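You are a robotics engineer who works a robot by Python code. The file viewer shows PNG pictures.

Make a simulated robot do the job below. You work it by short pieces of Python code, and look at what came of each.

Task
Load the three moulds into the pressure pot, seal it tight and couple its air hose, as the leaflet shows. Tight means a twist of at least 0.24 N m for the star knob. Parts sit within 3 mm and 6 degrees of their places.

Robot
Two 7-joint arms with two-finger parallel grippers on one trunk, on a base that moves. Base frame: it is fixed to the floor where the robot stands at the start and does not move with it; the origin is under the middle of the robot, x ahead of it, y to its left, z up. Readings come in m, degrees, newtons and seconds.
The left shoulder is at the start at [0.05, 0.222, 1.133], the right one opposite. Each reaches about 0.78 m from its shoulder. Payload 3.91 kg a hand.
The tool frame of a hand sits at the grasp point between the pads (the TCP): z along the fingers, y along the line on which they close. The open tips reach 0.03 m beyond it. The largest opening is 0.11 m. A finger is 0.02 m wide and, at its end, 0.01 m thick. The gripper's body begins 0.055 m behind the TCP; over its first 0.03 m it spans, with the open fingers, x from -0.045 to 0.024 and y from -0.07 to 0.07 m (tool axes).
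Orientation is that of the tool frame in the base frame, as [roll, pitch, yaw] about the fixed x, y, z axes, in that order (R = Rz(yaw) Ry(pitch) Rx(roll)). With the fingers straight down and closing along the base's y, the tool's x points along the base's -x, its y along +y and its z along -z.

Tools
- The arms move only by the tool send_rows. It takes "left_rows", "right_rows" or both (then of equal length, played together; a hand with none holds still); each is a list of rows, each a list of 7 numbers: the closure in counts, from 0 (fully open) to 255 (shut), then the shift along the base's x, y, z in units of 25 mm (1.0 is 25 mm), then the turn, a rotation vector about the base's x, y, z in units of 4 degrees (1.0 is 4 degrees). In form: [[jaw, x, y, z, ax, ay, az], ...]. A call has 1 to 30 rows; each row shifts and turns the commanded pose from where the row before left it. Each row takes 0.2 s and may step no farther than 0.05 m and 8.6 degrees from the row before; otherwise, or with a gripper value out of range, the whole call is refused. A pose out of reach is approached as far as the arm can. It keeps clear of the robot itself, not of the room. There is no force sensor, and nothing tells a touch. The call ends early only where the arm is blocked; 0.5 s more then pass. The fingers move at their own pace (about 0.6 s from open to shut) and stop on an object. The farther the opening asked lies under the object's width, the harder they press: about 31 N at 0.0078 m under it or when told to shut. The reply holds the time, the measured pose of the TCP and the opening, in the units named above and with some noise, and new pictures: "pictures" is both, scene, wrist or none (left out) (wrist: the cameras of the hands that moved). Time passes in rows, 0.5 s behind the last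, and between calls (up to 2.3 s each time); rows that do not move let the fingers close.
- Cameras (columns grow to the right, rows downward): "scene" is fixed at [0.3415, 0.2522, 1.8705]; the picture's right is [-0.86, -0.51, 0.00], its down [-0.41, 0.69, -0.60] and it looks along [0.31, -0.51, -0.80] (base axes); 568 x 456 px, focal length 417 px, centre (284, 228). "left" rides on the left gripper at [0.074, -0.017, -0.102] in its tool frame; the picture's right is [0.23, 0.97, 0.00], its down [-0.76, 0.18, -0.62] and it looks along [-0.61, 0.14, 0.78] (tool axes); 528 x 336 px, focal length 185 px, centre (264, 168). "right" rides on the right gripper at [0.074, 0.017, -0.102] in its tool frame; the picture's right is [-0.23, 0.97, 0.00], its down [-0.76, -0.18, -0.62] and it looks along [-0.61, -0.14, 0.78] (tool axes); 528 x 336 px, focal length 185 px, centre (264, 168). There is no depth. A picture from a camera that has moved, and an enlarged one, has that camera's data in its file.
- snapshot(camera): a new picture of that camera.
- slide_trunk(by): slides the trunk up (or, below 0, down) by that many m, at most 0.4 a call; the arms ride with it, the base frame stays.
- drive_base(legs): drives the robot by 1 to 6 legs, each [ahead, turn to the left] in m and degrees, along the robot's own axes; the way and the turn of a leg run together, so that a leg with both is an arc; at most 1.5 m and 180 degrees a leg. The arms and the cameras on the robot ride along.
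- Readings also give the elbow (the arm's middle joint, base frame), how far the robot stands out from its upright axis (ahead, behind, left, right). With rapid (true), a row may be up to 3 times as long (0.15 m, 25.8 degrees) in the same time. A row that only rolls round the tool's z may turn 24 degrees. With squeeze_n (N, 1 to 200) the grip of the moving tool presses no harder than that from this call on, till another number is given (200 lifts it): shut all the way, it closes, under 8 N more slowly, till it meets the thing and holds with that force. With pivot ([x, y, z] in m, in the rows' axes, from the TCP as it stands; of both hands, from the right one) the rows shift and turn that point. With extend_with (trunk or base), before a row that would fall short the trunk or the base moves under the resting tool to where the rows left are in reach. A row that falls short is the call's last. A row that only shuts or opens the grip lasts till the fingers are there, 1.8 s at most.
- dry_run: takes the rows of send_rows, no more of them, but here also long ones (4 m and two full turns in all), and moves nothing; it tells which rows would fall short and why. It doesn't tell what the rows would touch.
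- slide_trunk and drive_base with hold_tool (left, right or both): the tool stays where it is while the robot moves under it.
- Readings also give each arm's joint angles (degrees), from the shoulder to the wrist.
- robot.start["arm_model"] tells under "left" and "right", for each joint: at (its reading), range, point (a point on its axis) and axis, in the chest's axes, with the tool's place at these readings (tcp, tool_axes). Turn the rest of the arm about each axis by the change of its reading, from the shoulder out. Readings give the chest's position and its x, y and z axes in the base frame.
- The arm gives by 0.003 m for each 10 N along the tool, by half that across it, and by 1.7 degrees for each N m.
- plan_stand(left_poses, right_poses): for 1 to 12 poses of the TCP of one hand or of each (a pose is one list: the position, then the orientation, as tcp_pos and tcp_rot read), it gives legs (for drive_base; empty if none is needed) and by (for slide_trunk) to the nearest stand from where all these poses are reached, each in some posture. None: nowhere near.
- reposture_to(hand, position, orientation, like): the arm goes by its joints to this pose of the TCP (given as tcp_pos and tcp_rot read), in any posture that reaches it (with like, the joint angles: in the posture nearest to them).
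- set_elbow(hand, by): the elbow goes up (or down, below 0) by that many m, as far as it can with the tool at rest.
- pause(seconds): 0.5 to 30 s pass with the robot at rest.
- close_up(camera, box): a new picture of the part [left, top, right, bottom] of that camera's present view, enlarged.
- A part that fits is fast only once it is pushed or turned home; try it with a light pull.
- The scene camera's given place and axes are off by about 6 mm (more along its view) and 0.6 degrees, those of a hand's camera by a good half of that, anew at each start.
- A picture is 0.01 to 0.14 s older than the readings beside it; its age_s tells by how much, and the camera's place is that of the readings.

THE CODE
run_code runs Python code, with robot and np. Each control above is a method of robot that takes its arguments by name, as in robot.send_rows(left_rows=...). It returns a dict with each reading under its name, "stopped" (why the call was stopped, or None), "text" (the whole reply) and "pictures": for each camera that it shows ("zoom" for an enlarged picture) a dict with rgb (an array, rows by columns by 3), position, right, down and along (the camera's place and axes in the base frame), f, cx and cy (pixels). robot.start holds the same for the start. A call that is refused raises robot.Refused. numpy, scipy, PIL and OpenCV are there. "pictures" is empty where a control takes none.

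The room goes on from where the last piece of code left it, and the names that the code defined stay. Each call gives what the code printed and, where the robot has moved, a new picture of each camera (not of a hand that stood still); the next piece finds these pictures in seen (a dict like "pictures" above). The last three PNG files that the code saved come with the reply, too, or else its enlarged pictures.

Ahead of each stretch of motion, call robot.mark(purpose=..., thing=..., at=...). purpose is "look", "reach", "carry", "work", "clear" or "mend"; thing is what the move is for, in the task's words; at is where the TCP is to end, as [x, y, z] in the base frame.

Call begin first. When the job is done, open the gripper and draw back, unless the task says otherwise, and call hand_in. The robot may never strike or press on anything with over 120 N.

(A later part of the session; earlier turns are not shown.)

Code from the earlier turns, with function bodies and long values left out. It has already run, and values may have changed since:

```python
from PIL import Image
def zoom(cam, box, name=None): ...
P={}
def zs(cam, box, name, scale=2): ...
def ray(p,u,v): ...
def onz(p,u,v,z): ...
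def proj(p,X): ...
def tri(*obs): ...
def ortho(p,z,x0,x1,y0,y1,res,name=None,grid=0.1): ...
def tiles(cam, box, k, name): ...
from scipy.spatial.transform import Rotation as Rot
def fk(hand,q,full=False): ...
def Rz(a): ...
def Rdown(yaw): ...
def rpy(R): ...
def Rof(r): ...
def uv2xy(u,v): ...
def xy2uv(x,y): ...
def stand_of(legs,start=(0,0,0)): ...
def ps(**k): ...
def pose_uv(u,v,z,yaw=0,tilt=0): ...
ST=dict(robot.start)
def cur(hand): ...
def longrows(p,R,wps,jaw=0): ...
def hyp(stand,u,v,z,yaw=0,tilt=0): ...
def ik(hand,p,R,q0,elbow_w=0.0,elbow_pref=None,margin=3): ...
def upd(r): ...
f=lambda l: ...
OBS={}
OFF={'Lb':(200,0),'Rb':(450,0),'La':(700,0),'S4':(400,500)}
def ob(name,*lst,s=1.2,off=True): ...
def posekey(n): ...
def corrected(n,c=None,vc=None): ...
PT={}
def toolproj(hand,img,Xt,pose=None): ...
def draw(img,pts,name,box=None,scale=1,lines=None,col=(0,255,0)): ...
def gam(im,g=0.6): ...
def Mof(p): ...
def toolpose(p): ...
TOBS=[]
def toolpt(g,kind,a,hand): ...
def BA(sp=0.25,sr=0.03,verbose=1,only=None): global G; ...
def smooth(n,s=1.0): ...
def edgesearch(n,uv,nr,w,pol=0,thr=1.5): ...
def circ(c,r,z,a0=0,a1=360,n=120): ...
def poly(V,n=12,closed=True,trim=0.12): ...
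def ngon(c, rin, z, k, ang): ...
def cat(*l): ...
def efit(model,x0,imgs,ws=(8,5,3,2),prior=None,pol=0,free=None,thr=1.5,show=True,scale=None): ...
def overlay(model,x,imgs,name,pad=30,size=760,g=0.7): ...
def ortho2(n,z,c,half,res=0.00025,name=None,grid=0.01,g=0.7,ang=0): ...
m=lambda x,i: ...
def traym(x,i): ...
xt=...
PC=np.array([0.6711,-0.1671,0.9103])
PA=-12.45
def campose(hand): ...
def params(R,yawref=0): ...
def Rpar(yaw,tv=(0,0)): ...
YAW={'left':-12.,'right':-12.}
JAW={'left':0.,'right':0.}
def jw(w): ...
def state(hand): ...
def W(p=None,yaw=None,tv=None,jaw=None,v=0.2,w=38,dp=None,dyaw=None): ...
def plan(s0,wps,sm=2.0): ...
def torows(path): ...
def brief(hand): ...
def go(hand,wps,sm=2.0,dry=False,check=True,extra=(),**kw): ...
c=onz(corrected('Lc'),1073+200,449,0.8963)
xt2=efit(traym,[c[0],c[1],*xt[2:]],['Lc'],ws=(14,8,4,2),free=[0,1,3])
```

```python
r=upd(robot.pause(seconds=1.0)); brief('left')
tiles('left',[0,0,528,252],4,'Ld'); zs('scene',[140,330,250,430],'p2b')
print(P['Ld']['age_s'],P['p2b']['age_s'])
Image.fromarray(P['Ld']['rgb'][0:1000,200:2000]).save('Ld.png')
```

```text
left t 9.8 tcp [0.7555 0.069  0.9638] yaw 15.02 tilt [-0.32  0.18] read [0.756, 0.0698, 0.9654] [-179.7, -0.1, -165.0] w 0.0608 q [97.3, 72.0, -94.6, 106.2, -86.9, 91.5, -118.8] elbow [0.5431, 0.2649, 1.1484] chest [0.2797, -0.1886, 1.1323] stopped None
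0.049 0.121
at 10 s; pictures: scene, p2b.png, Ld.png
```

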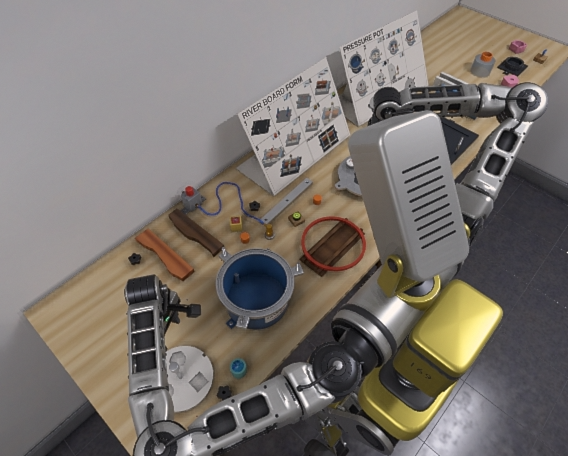

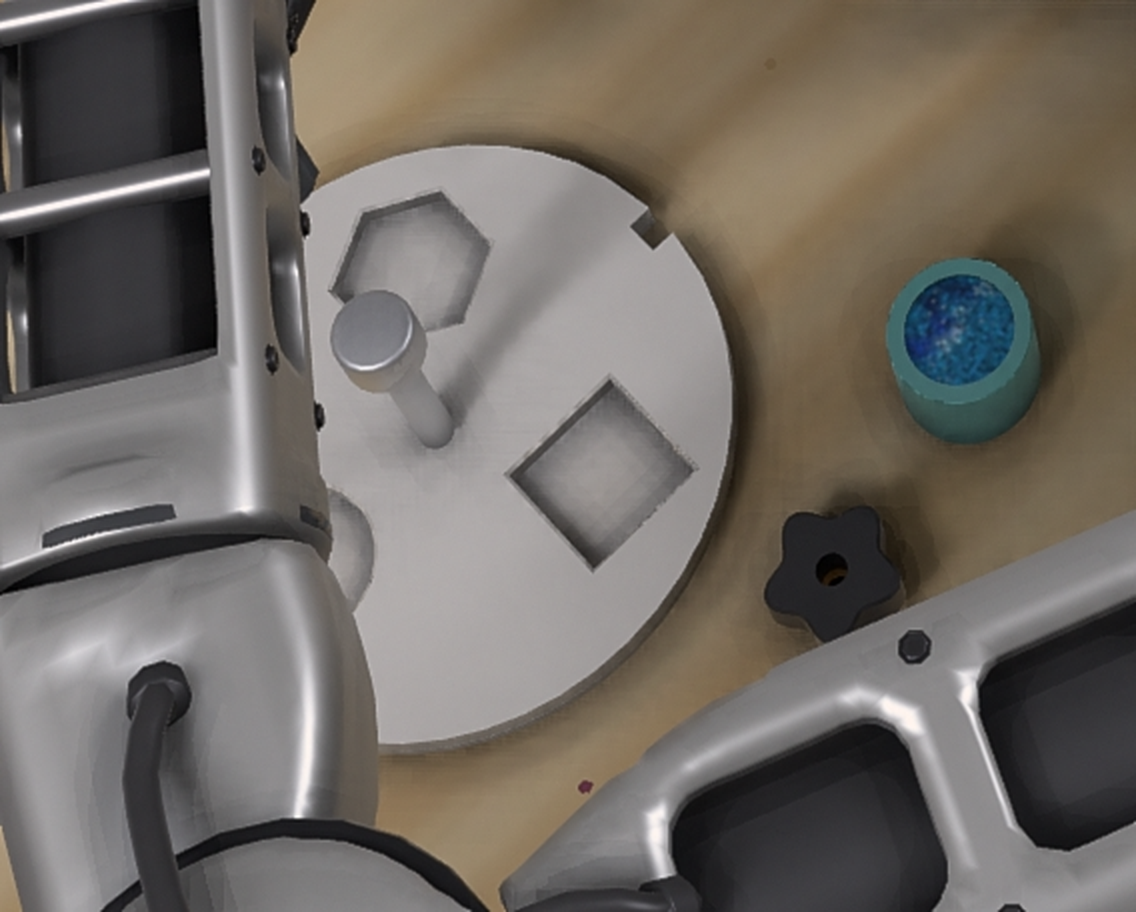

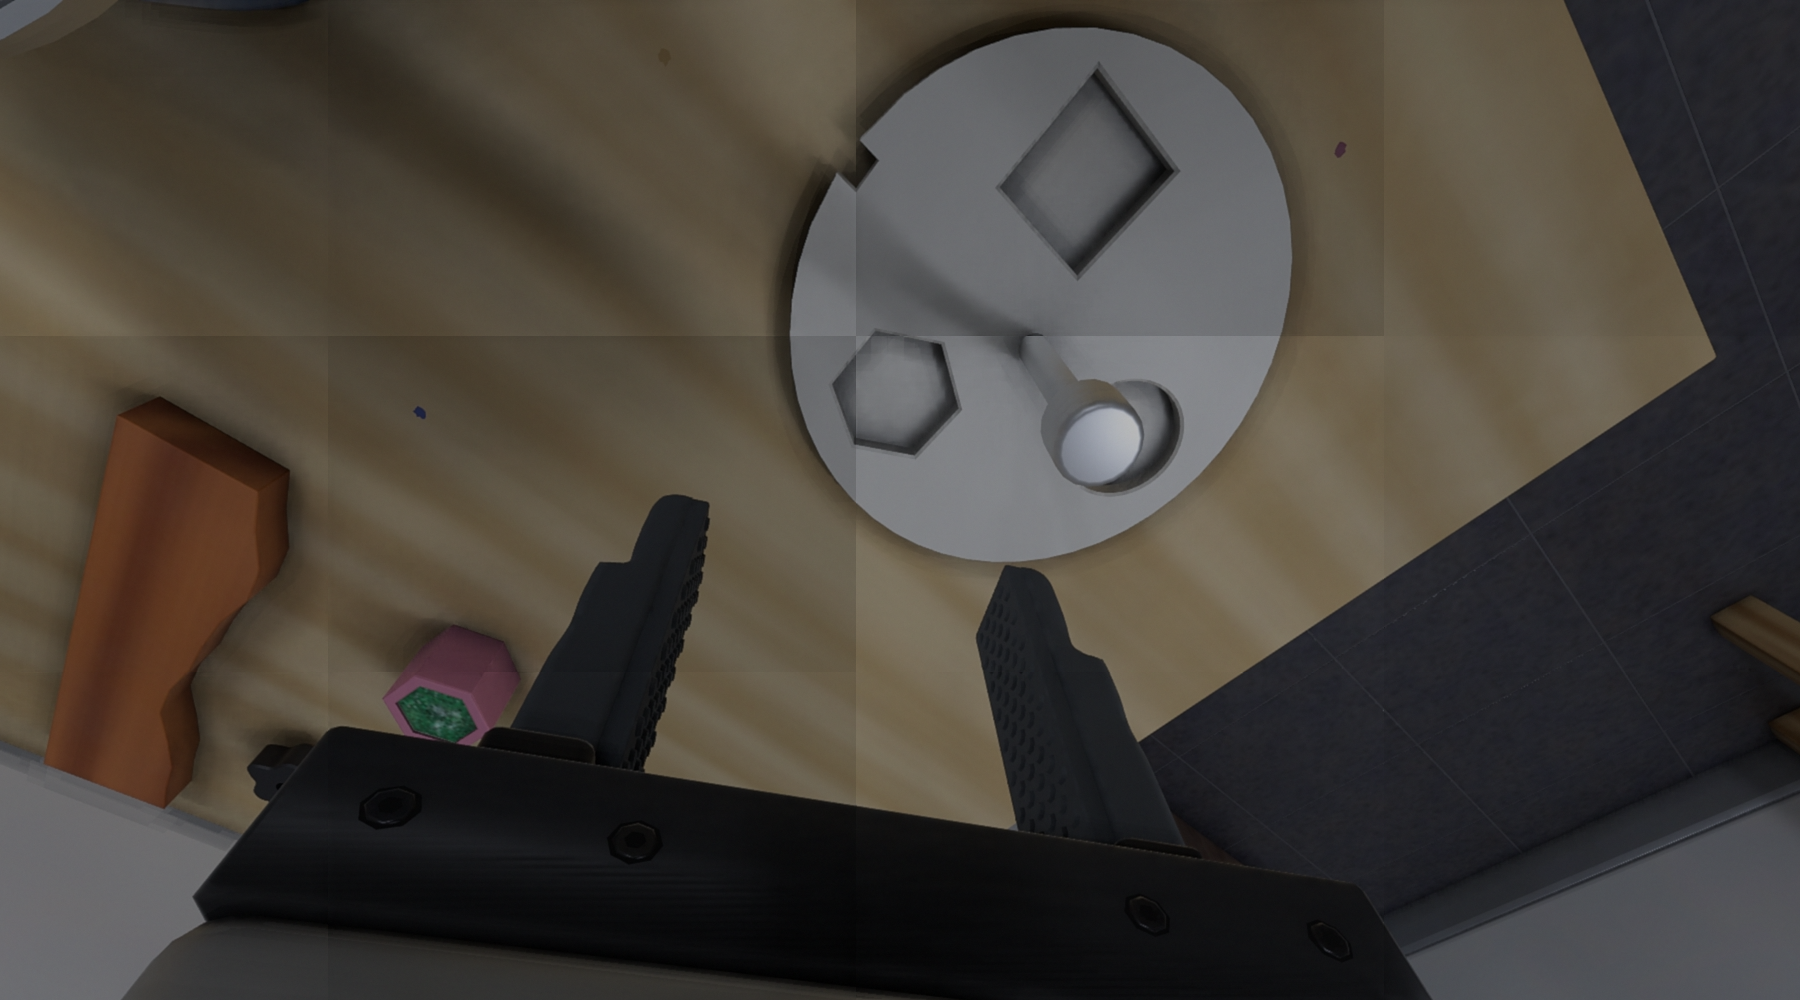

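```python
OFF['Ld']=(200,0)
def blob(img,u,v,r=9):
    im=P[img]['rgb'].astype(float); u0,v0=int(u),int(v); c=im[v0-r-4:v0+r+5,u0-r-4:u0+r+5]
    yy,xx=np.mgrid[-r-4:r+5,-r-4:r+5]; rr=np.hypot(xx,yy)
    bg=np.median(c[(rr>r+1)&(rr<r+4)],0); d=np.linalg.norm(c-bg,axis=2)*(rr<=r+1); m=np.clip((d/np.percentile(d[rr<3],60)-0.25)/0.5,0,1)
    return u0+(m*xx).sum()/m.sum()+.5, v0+(m*yy).sum()/m.sum()+.5
ob('t_sp2',('Ld',420,412)); ob('t_sp7',('Ld',1340,149)); ob('t_sp8',('Ld',664,57),('p2',792,192),s=2)
ob('uq1',('p2b',610,374),('Ld',996,187));ob('uq2',('p2b',699,468),('Ld',1099,62));ob('uq3',('p2b',594,573),('Ld',1180,171));ob('uq4',('p2b',505,474),('Ld',1077,280))
ob('post2',('p2b',374,332),('Ld',1100,444))
ob('wood1',('p6',1106,400),('Ld',118,414),s=1.5); ob('wood2',('p6',947,537),('Ld',259,491),s=1.5); ob('t_wood3',('p6',963,582),('Ld',290,469),s=2)
for n in OBS:
    if n.startswith('t_sp') and n not in('t_sp8','t_sp6'):
        OBS[n]=[(i,*blob(i,u,v,13 if i[0]=='p' else 8),0.7) for i,u,v,s in OBS[n]]
w=0.0608
for u,v,sx,sy in [(708,502,1,-1),(1007,565,1,1),(976,637,-1,1)]: TOBS.append(('Ld',u+200.5,v+.5,1.5,'tip',(sx,sy,w)))
BA(sp=0.5,sr=0.05,only=['sF','sR','sL','post2','plug','cyl'])
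```

```text
cost 34.78906897727328 n 335 table 0.8000697694643519
scene [  0.97  -0.69 -13.14  -0.65   0.5    0.18] +- [1.71 2.14 1.76 0.09 0.08 0.06]
left [ 0.4  -0.88 -7.51  0.2   0.18 -0.02] +- [0.31 1.06 1.58 0.07 0.06 0.04]
right [ 0.78 -3.87  3.81  0.09 -0.12 -0.12] +- [0.34 1.06 1.54 0.09 0.07 0.05]
G [  9.49   0.6   28.31  -0.19  23.02  45.44 -65.15  24.93 -65.15   0.1 ] [0.13 0.35 1.64 0.39 0.57 0.43 1.71 0.24 1.71 0.25]
tool res [0.9 1.2 0.9 0.9 0.4 0.6 0.8 0.3 0.2 0.3 0.1 0.3 0.1 0.3 0.2 0.2 0.9 1.4
 0.6]
left [0.369  0.0609 1.2394] [ 0.31 -0.11 -0.43  0.01  0.01  0.05]
left [ 0.3727 -0.3823  1.2403] [-0.3  -0.08 -0.24  0.    0.03 -0.02]
left [ 0.6529 -0.2073  1.2389] [ 0.02  0.37 -0.13  0.02 -0.03 -0.  ]
left [0.6889 0.034  1.0665] [ 0.06  0.07  0.6   0.01 -0.01 -0.03]
right [ 0.2516 -0.2854  1.1856] [-0.08 -0.13 -0.12 -0.01  0.02 -0.01]
right [ 0.4646 -0.5213  1.1842] [ 0.   -0.11  0.35 -0.01 -0.01  0.02]
sF [ 0.786  -0.1924  0.9448] [0.9 0.5 2. ] []
sR [ 0.5896 -0.2546  0.945 ] [0.8 0.4 2. ] []
sL [ 0.6341 -0.0532  0.945 ] [0.7 0.5 2. ] []
plug [ 0.7107 -0.2966  0.8657] [0.8 0.5 2. ] []
cyl [0.6013 0.0251 0.8371] [0.9 0.6 2.5] []
post2 [0.7156 0.1157 0.8971] [0.8 0.6 2. ] []
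at 10 s; pictures: none, as the robot has not moved
```

```python
def refit_pot(imgs=('p1b','Lb','La','L2','Rb')):
    global PC,PA
    pc=(PT['sF']+PT['sR']+PT['sL'])/3
    x=efit(lambda x,i: circ(x[:2],x[2],x[3]),[*pc[:2],0.0848,pc[2]-0.033],list(imgs),ws=(4,3,2),show=False)
    a=[np.degrees(np.arctan2(*(PT[s]-pc)[1::-1]))+d for s,d in(('sF',0),('sR',120),('sL',-120))]
    PC=np.array([x[0],x[1],x[3]]); PA=float(np.mean(a)); print('pot',x,pc,a)
refit_pot(); ZT=0.8
for ims in (['Ld'],['p2b'],['Ld','p2b']):
    xt2=efit(traym,[*PT['post2'][:2],0.811,-102.3,*xt[4:]],ims,ws=(4,3,2),free=[0,1,3] if len(ims)==1 else [0,1,2,3,4]); print(xt2)
```

```text
pot [ 0.6701 -0.1669  0.0846  0.912 ] [ 0.6699 -0.1667  0.9449] [np.float64(-12.483010421105268), np.float64(-12.423412670102579), np.float64(-12.500381761294662)]
   Ld n 169 / 231 inl 158 med 0.32
[   0.716     0.1157    0.811  -102.4637    0.0812    0.048     0.0205
    0.018     0.0195    0.0049    0.0739]
   p2b n 95 / 231 inl 85 med 0.36
[   0.7162    0.1159    0.811  -102.5021    0.0812    0.048     0.0205
    0.018     0.0195    0.0049    0.0739]
   Ld n 186 / 231 inl 179 med 0.33
   p2b n 89 / 231 inl 80 med 0.37
[   0.7161    0.1158    0.8107 -102.485     0.0812    0.048     0.0205
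    0.018     0.0195    0.0049    0.0739]
at 10 s; pictures: none, as the robot has not moved
```

```python
robot.mark(purpose='reach',thing='tray',at=[0.7161,0.1158,0.895])
go('left',[W([0.7161,0.1158,0.945],15,(0,0),jw(0.05),v=0.12),W([0.7161,0.1158,0.895],v=0.1)])
tiles('left',[132,0,396,252],4,'Le')
x=efit(traym,xt2,['Le'],ws=(6,4,2),free=[0,1,3]); print(x)
overlay(traym,x,['Le'],'o1',size=900,pad=100)
```

```text
left t 11.9 tcp [0.7161 0.1169 0.8966] yaw 14.90 tilt [ 0.43 -0.15] read [0.7161, 0.1165, 0.8965] [179.6, 0.2, -165.2] w 0.05 q [89.2, 83.1, -98.3, 113.0, -94.1, 81.8, -122.8] elbow [0.4918, 0.2922, 1.1296] chest [0.2797, -0.1886, 1.1324] stopped None
  rows 8 err mm [0.02 1.07 1.65] deg [-0.1   0.43 -0.15]
   Le n 145 / 231 inl 125 med 0.39
[   0.7161    0.1169    0.8107 -102.4825    0.0812    0.048     0.0205
    0.018     0.0195    0.0049    0.0739]
at 12 s; pictures: scene, left, o1.png
```

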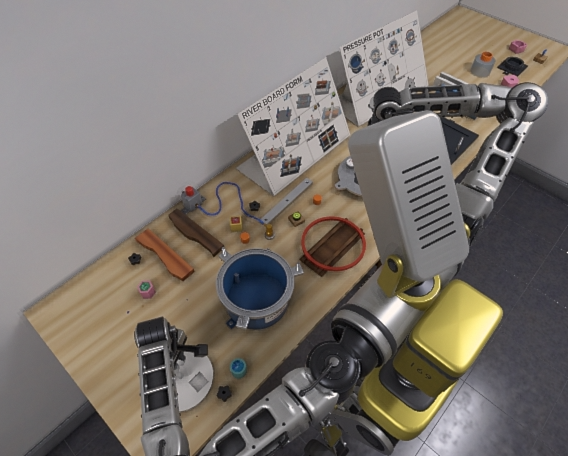

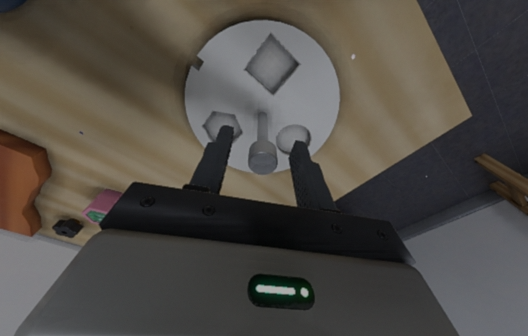

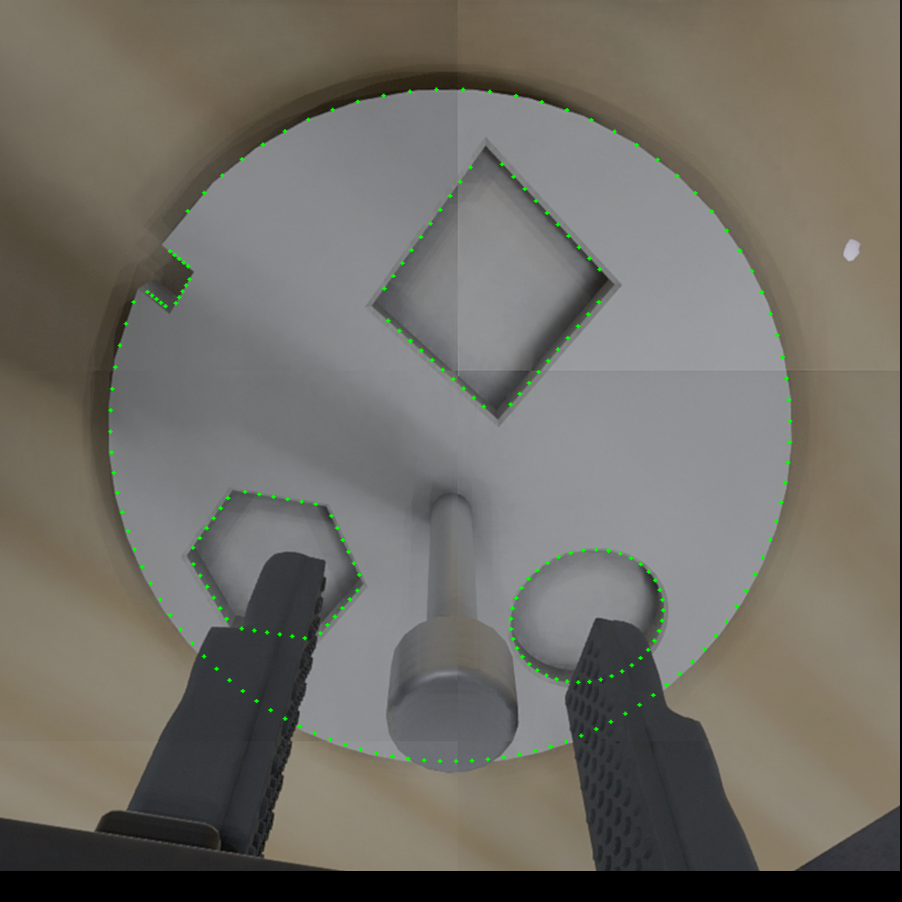

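```python
def grip(hand,jaw=255,**kw):
    r=upd(robot.send_rows(**{hand+'_rows':[[int(round(jaw)),0,0,0,0,0,0]]},pictures='none',**kw)); JAW[hand]=int(round(jaw))
    return brief(hand)
grip('left')
assert 0.015<ST['left_grip_width']<0.026
robot.mark(purpose='carry',thing='tray',at=[PC[0],PC[1],0.902])
go('left',[W([0.7161,0.1169,0.93],15,(0,0),v=0.1),W([0.712,0.09,1.065],40,v=0.18),W([PC[0],PC[1],1.065],105,v=0.2),W([PC[0],PC[1],1.025],v=0.1)])
tiles('left',[0,0,528,252],4,'Lf')
Image.fromarray(P['Lf']['rgb'][0:1000,400:1800]).save('Lf.png')
```

```text
left t 13.0 tcp [0.7163 0.1172 0.8967] yaw 14.91 tilt [ 0.43 -0.13] read [0.7162, 0.1168, 0.8966] [179.6, 0.2, -165.2] w 0.0211 q [89.2, 83.2, -98.3, 113.0, -94.1, 81.8, -122.8] elbow [0.4918, 0.2922, 1.1296] chest [0.2798, -0.1885, 1.1323] stopped None
left t 17.1 tcp [ 0.6722 -0.1679  1.0242] yaw 105.09 tilt [ 0.15 -0.25] read [0.669, -0.1677, 1.0258] [-179.7, 0.2, -75.0] w 0.0211 q [108.8, 35.5, -95.2, 113.0, -74.1, 89.6, 14.0] elbow [0.6452, 0.1221, 1.213] chest [0.2798, -0.1886, 1.1323] stopped None
  rows 19 err mm [ 2.13 -0.99 -0.78] deg [ 0.09  0.15 -0.25]
at 17 s; pictures: scene, left, Lf.png
```

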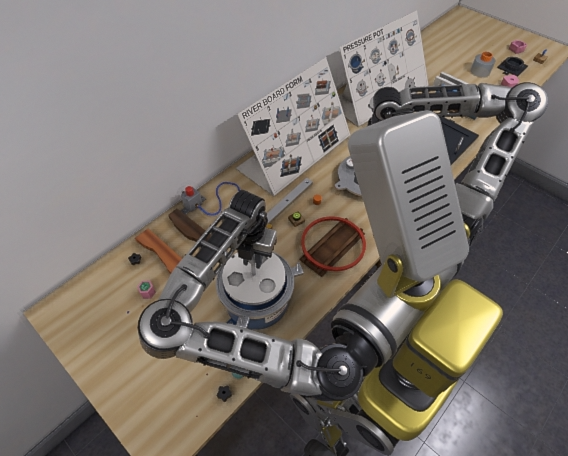

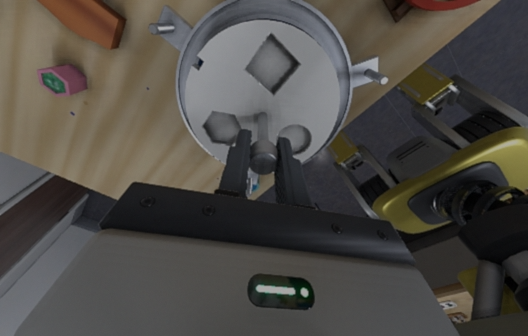

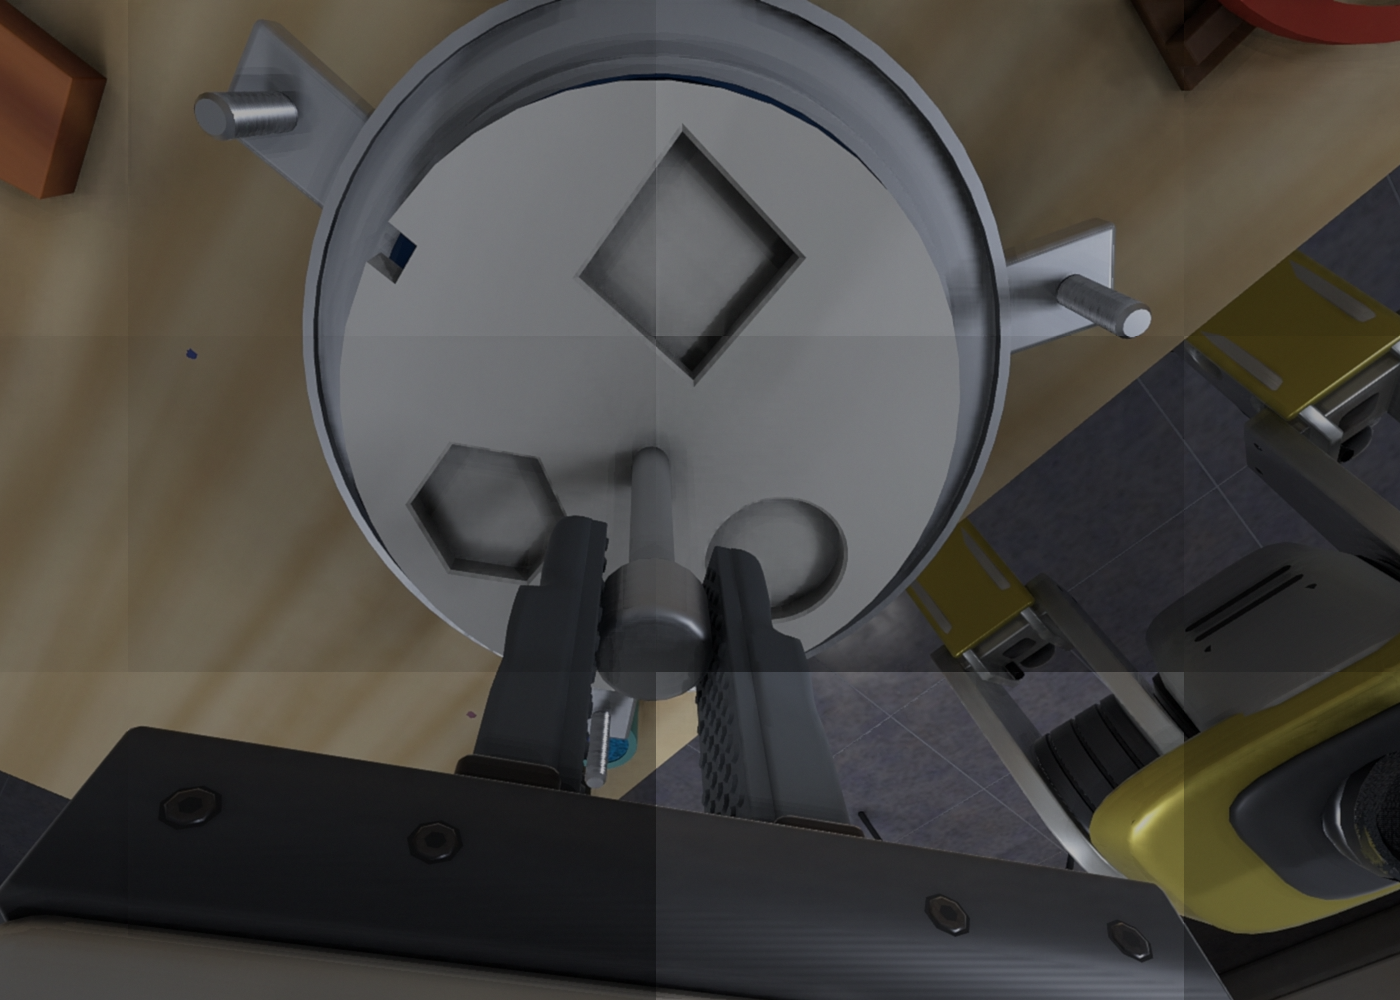

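```python
OFF['Lf']=(400,0)
def rigid(local,x):  # x: pos(3), yaw, tiltx, tilty (deg)
    R=Rot.from_rotvec([x[4],x[5],0],degrees=True).as_matrix()@Rz(x[3]); return local[0]@R.T+x[:3], local[1]@R.T
TRAYL=traym([0,0,0,0,*xt[4:]],None)
TRAYO=cat(circ([0,0],0.0811,0,6,354,140),poly([[*p,0] for p in ([0.0808,-.005],[0.074,-.005],[0.074,.005],[0.0808,.005])],8,False,0.2),
   poly(ngon([.024,-.04157],0.0187,0,4,0),10),poly(ngon([.024,.04157],0.0202,0,6,0),6),circ([-.048,0],0.0212,0,n=30))
STUD=[Rz(a)@[0.119,0,0.033] for a in (0,120,240)]
POTL=cat(circ([0,0],0.0848,0,n=120),circ([0,0],0.1029,0,n=160))
def potm(x,i): return rigid(cat(circ([0,0],0.1029,0,n=160),circ([0,0],0.0848,0,n=100),*[circ(s,0.0031,s[2],n=16) for s in STUD]),x)
def traym6(x,i): return rigid(TRAYL,x)
c=corrected('Lf')
for n,uv in (('sF',(210,115)),('sR',(1137,321)),('sL',(594,780))): print(n,onz(c,uv[0]+400.5,uv[1]+.5,0.945),PT[n])
print(onz(c,591.5,354,0.8),PT['t_sp2'])
xp=efit(potm,[*PC,PA,0,0],['Lf'],ws=(10,6,3,2),free=[0,1,2,3]); print('pot',xp,PC)
s=state('left')
xh=efit(traym6,[s[0],s[1],s[2]-0.086,-12.4,0,0],['Lf'],ws=(8,5,3,2)); print('tray',xh)
xh2=efit(traym6,[s[0],s[1],s[2]-0.086,-12.4,s[4]-0.43,s[5]+0.13],['Lf'],ws=(8,5,3,2),free=[0,1,2,3]); print('tray',xh2)
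overlay(lambda x,i: cat(potm(xp,i),traym6(xh,i)),None,['Lf'],'o1',size=1300)
```

```text
sF [ 0.7869 -0.1927  0.945 ] [ 0.786  -0.1924  0.9448]
sR [ 0.5904 -0.2547  0.945 ] [ 0.5896 -0.2546  0.945 ]
sL [ 0.6357 -0.0542  0.945 ] [ 0.6341 -0.0532  0.945 ]
[ 0.8423 -0.066   0.8   ] [ 0.8416 -0.0654  0.8   ]
   Lf n 147 / 308 inl 132 med 0.17
pot [  0.6707  -0.1666   0.9111 -12.4276   0.       0.    ] [ 0.6701 -0.1669  0.912 ]
   Lf n 156 / 231 inl 139 med 0.27
tray [  0.6732  -0.1682   0.9392 -12.3331   0.3403  -0.2072]
   Lf n 137 / 231 inl 117 med 0.32
tray [  0.6732  -0.1681   0.9392 -12.2957  -0.2763  -0.1227]
at 17 s; pictures: o1.png
```

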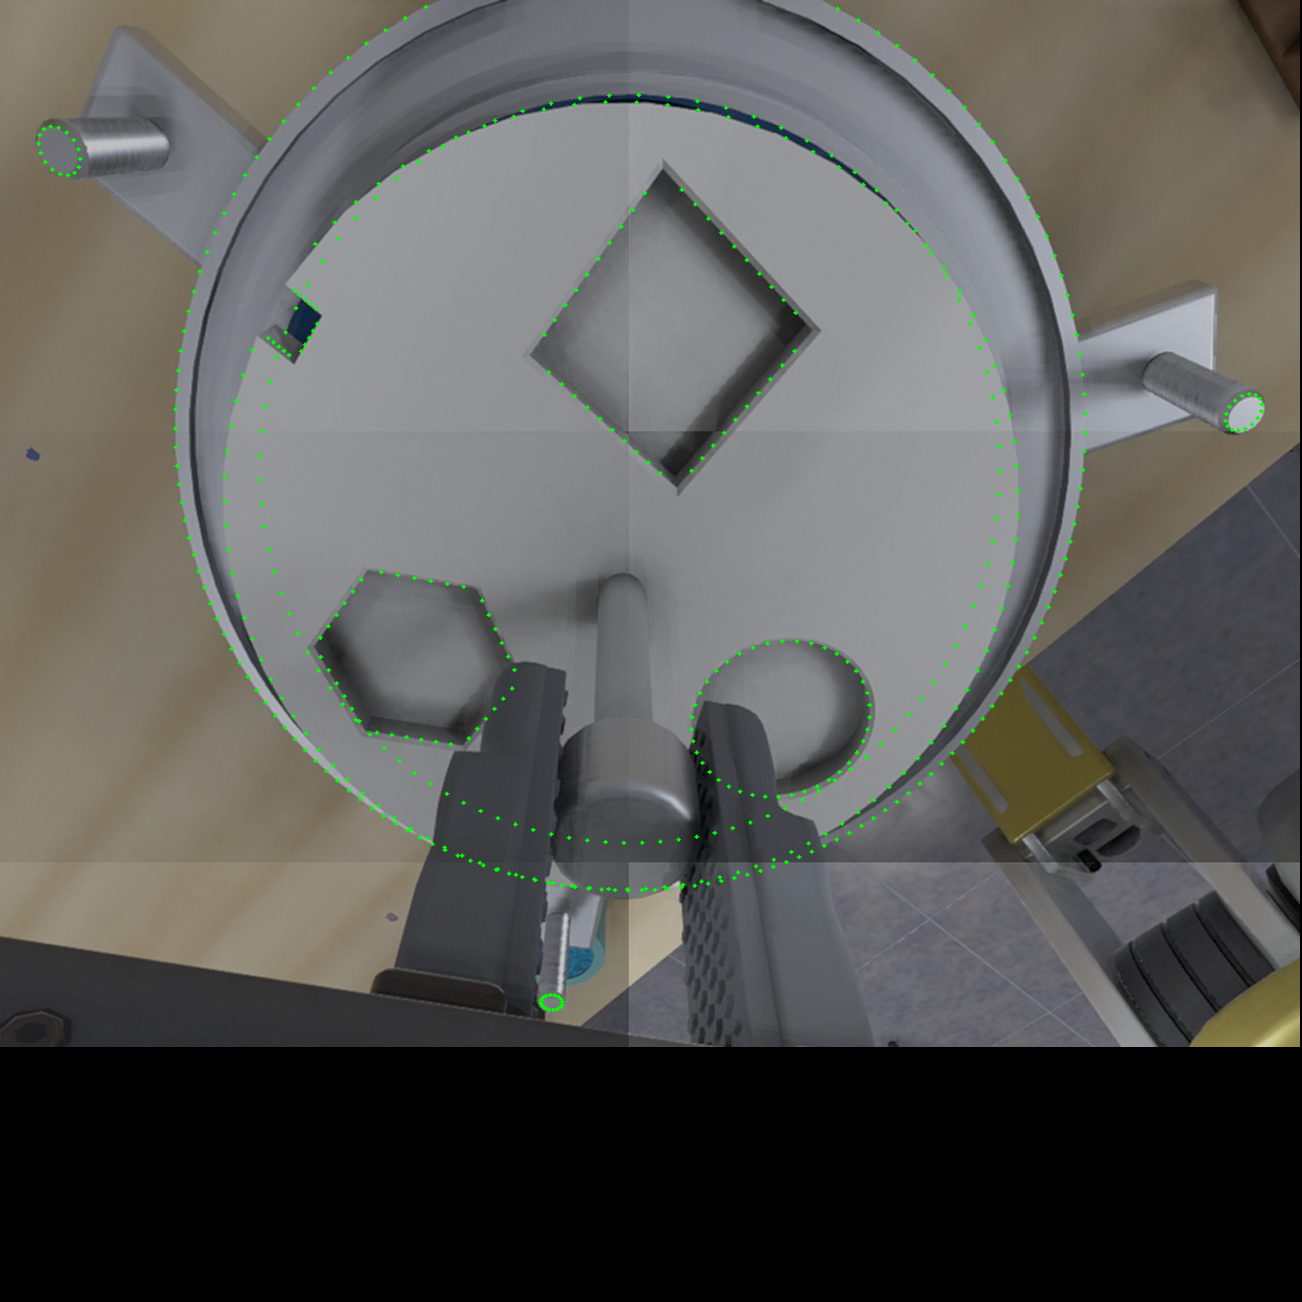

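```python
def Robj(x): return Rot.from_rotvec([x[4],x[5],0],degrees=True).as_matrix()@Rz(x[3])
def tool_for(s,xo,xd,level=1.0):
    xd=np.array(xd,float).copy(); xd[4:6]=xo[4:6]+level*(xd[4:6]-xo[4:6])
    D=Robj(xd)@Robj(xo).T; p=xd[:3]+D@(s[:3]-xo[:3]); y,tv=params(D@Rpar(s[3],s[4:6]),s[3]+xd[3]-xo[3])
    return p,y,tv
tg=np.array([*(xp[:2]+Rz(PA)[:2,:2]@[-0.0005,0]),0.866,xp[3],0,0])
p,y,tv=tool_for(s,xh,tg,0.5); print(p,y,tv)
go('left',[W([p[0],p[1],s[2]-0.008],y,tv,v=0.03),W(p,v=0.07)])
tiles('left',[0,0,528,252],4,'Lg')
s=state('left')
xp2=efit(potm,[*xp],['Lg'],ws=(10,6,3,2),free=[0,1,2,3]); print('pot',xp2)
xh=efit(traym6,[*tg],['Lg'],ws=(8,5,3,2)); print('tray',xh)
KEYL=poly([[0.0848,-.004,0],[0.075,-.004,0],[0.075,.004,0],[0.0848,.004,0]],8,False,0.1)
def keym(x,i): return rigid((KEYL[0]+[0,0,-0.0627],KEYL[1]),x)
overlay(lambda x,i: cat(potm(xp2,i),traym6(xh,i),keym(xp2,i)),None,['Lg'],'o1',size=1500)
```

```text
[ 0.6694 -0.166   0.951 ] 104.99425259851677 [-0.0165 -0.1488]
left t 19.2 tcp [ 0.669  -0.1642  0.9519] yaw 105.13 tilt [-0.08  0.14] read [0.6667, -0.1641, 0.9512] [180.0, 0.0, -75.0] w 0.0211 q [101.2, 36.1, -101.3, 116.0, -83.7, 81.9, 15.7] elbow [0.6509, 0.121, 1.1807] chest [0.28, -0.1892, 1.1352] stopped None
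  rows 9 err mm [-0.43  1.77  0.85] deg [ 0.14 -0.07  0.29]
   Lg n 168 / 308 inl 163 med 0.13
pot [  0.67    -0.1655   0.912  -12.8624   0.       0.    ]
   Lg n 139 / 231 inl 125 med 0.33
tray [  0.6693  -0.1649   0.8671 -12.2837   0.0386   0.0519]
at 19 s; pictures: scene, left, o1.png
```

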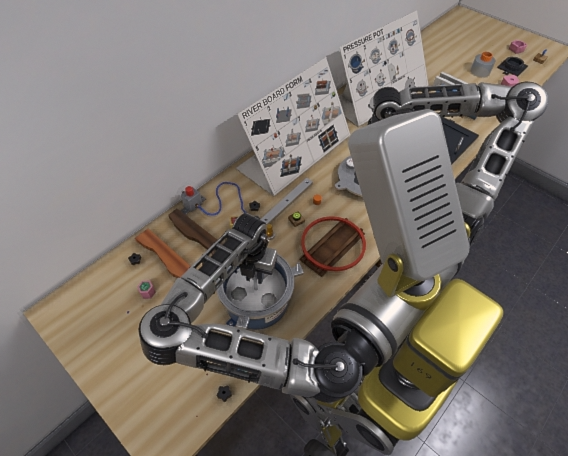

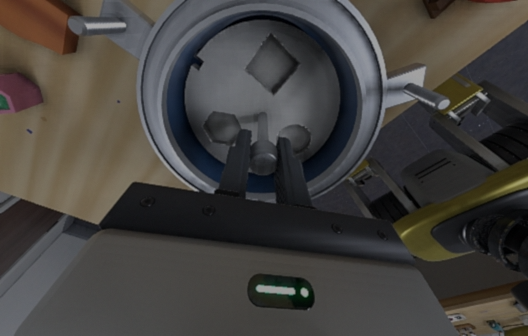

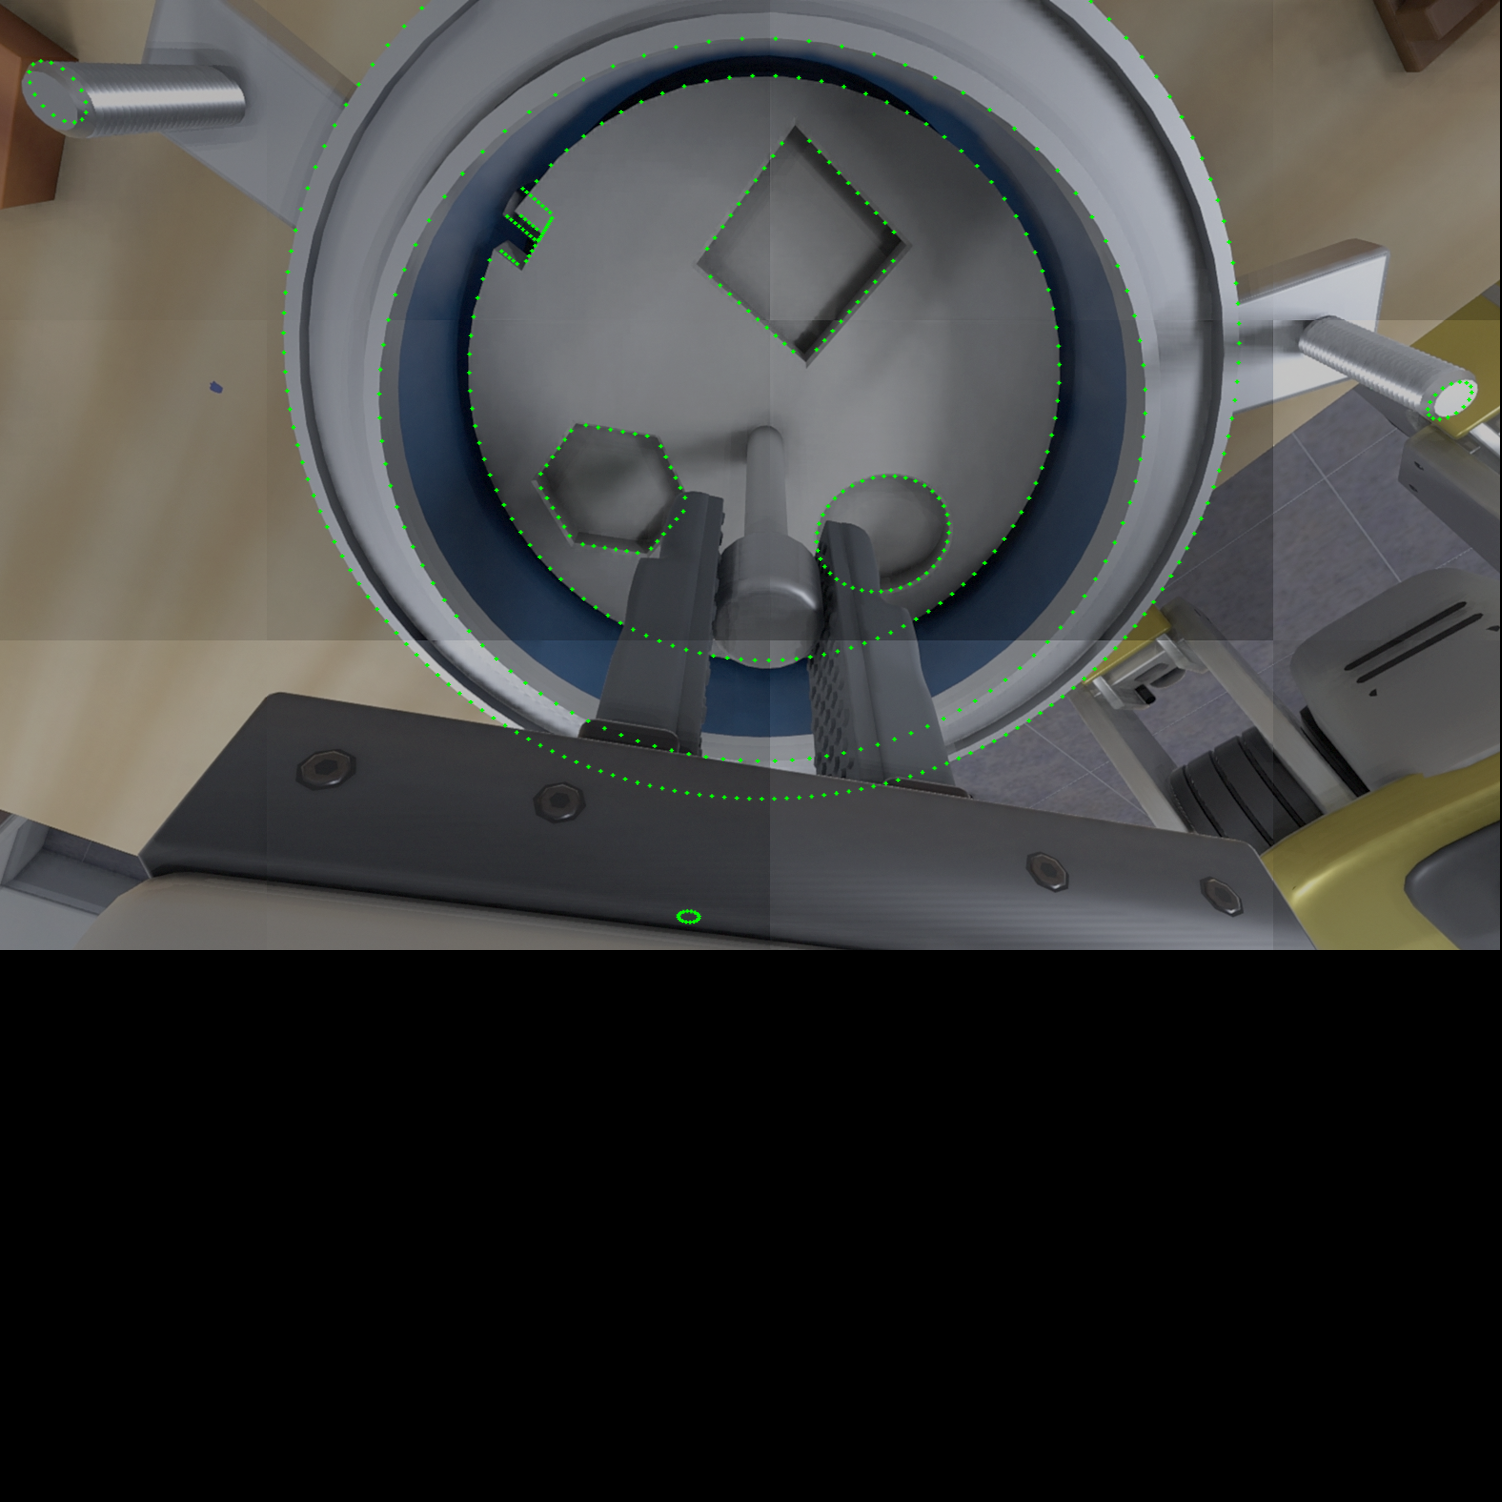

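```python
zs('left',[160,35,248,91],'Lg6')
c0=np.array([*xp2[:2],0])+Rz(PA)@[0.078,0,0]
Image.fromarray(np.hstack([ortho2('Lg6',z,c0,0.015,res=0.00004,ang=PA,grid=0.002,g=0.5) for z in (0.8493,xh[2])])).save('o2.png')
print(Rz(-PA)@(xh[:3]-xp2[:3]))
```

```text
[-0.0007  0.0004 -0.0449]
at 19 s; pictures: Lg6.png, o2.png
```

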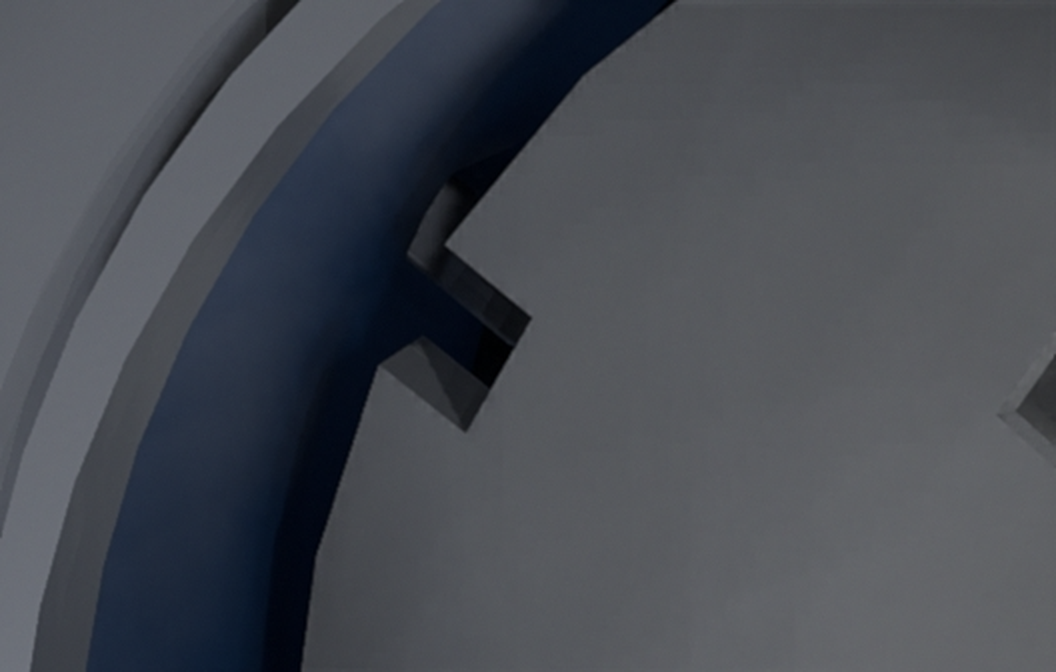

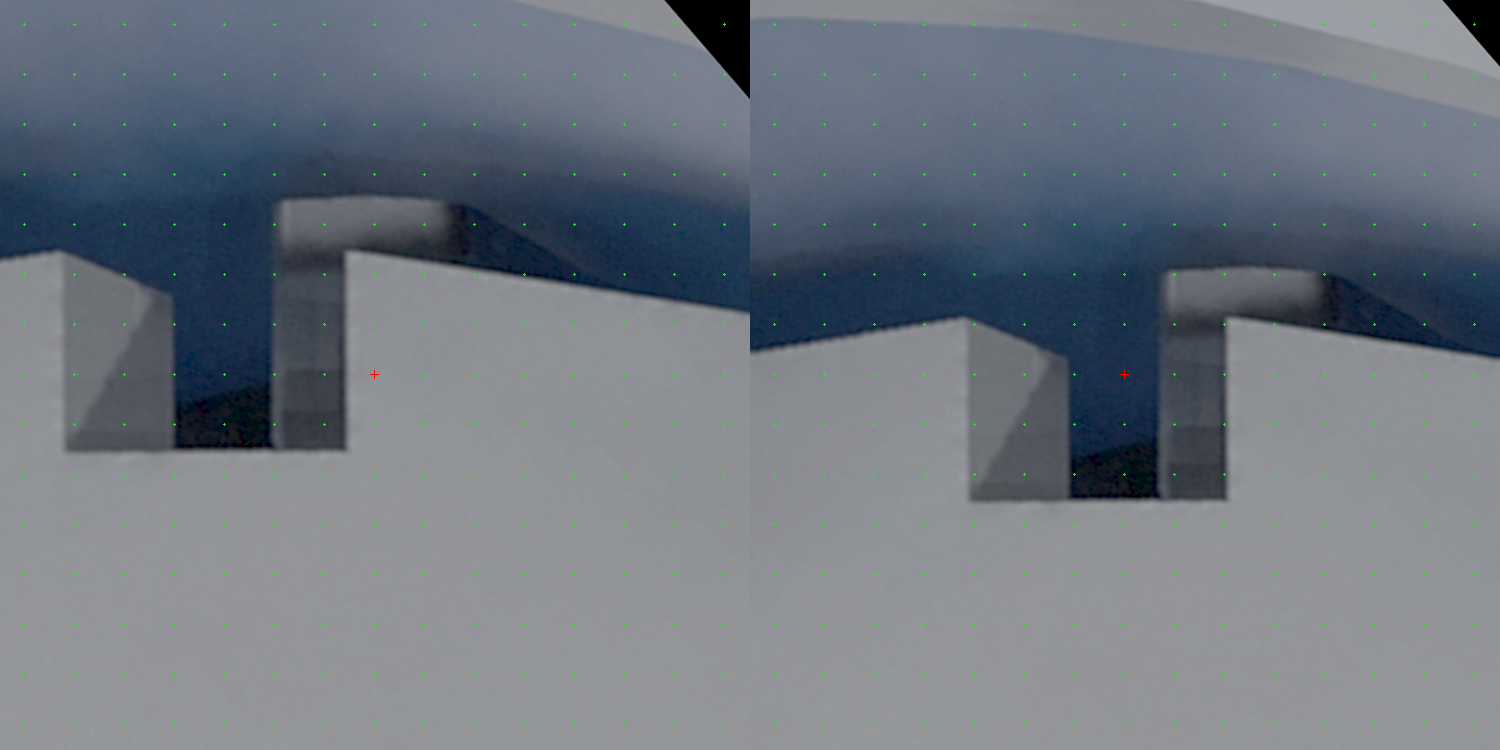

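```python
s=state('left'); d=Rz(PA)@[0,-0.001,0]
go('left',[W(s[:3]+d+[0,0,-0.003],v=0.015),W(dp=[0,0,-0.015],v=0.025),W(dp=[0,0,-0.033],v=0.04)])
tiles('left',[0,0,528,252],4,'Lh')
s=state('left')
xp3=efit(potm,[*xp2[:3],PA,0,0],['Lh'],ws=(14,8,3,2),free=[0,1,2]); print('pot',xp3)
xh3=efit(traym6,[s[0]+0.0003,s[1]-0.0007,s[2]-0.085,PA,0,0],['Lh'],ws=(8,5,3,2)); print('tray',xh3, s[2]-xh3[2])
overlay(lambda x,i: cat(potm(xp3,i),traym6(xh3,i),keym(xp3,i)),None,['Lh'],'o1',size=1500)
```

```text
left t 21.9 tcp [ 0.6644 -0.1602  0.9115] yaw 105.26 tilt [0.71 0.08] read [0.6645, -0.1609, 0.9114] [180.0, 0.9, -74.7] w 0.0215 q [96.6, 35.5, -104.4, 115.9, -89.4, 79.1, 17.0] elbow [0.6571, 0.1183, 1.1623] chest [0.2775, -0.188, 1.136] stopped None
  rows 11 err mm [-4.32  5.01 10.59] deg [ 0.12  0.79 -0.06]
   Lh n 113 / 308 inl 112 med 0.2
pot [  0.6689  -0.1657   0.9119 -12.4689   0.       0.    ]
   Lh n 35 / 231 inl 24 med 0.39
tray [  0.6655  -0.162    0.825  -13.0055   0.638    1.5112] 0.08651547724958641
at 22 s; pictures: scene, left, o1.png
```

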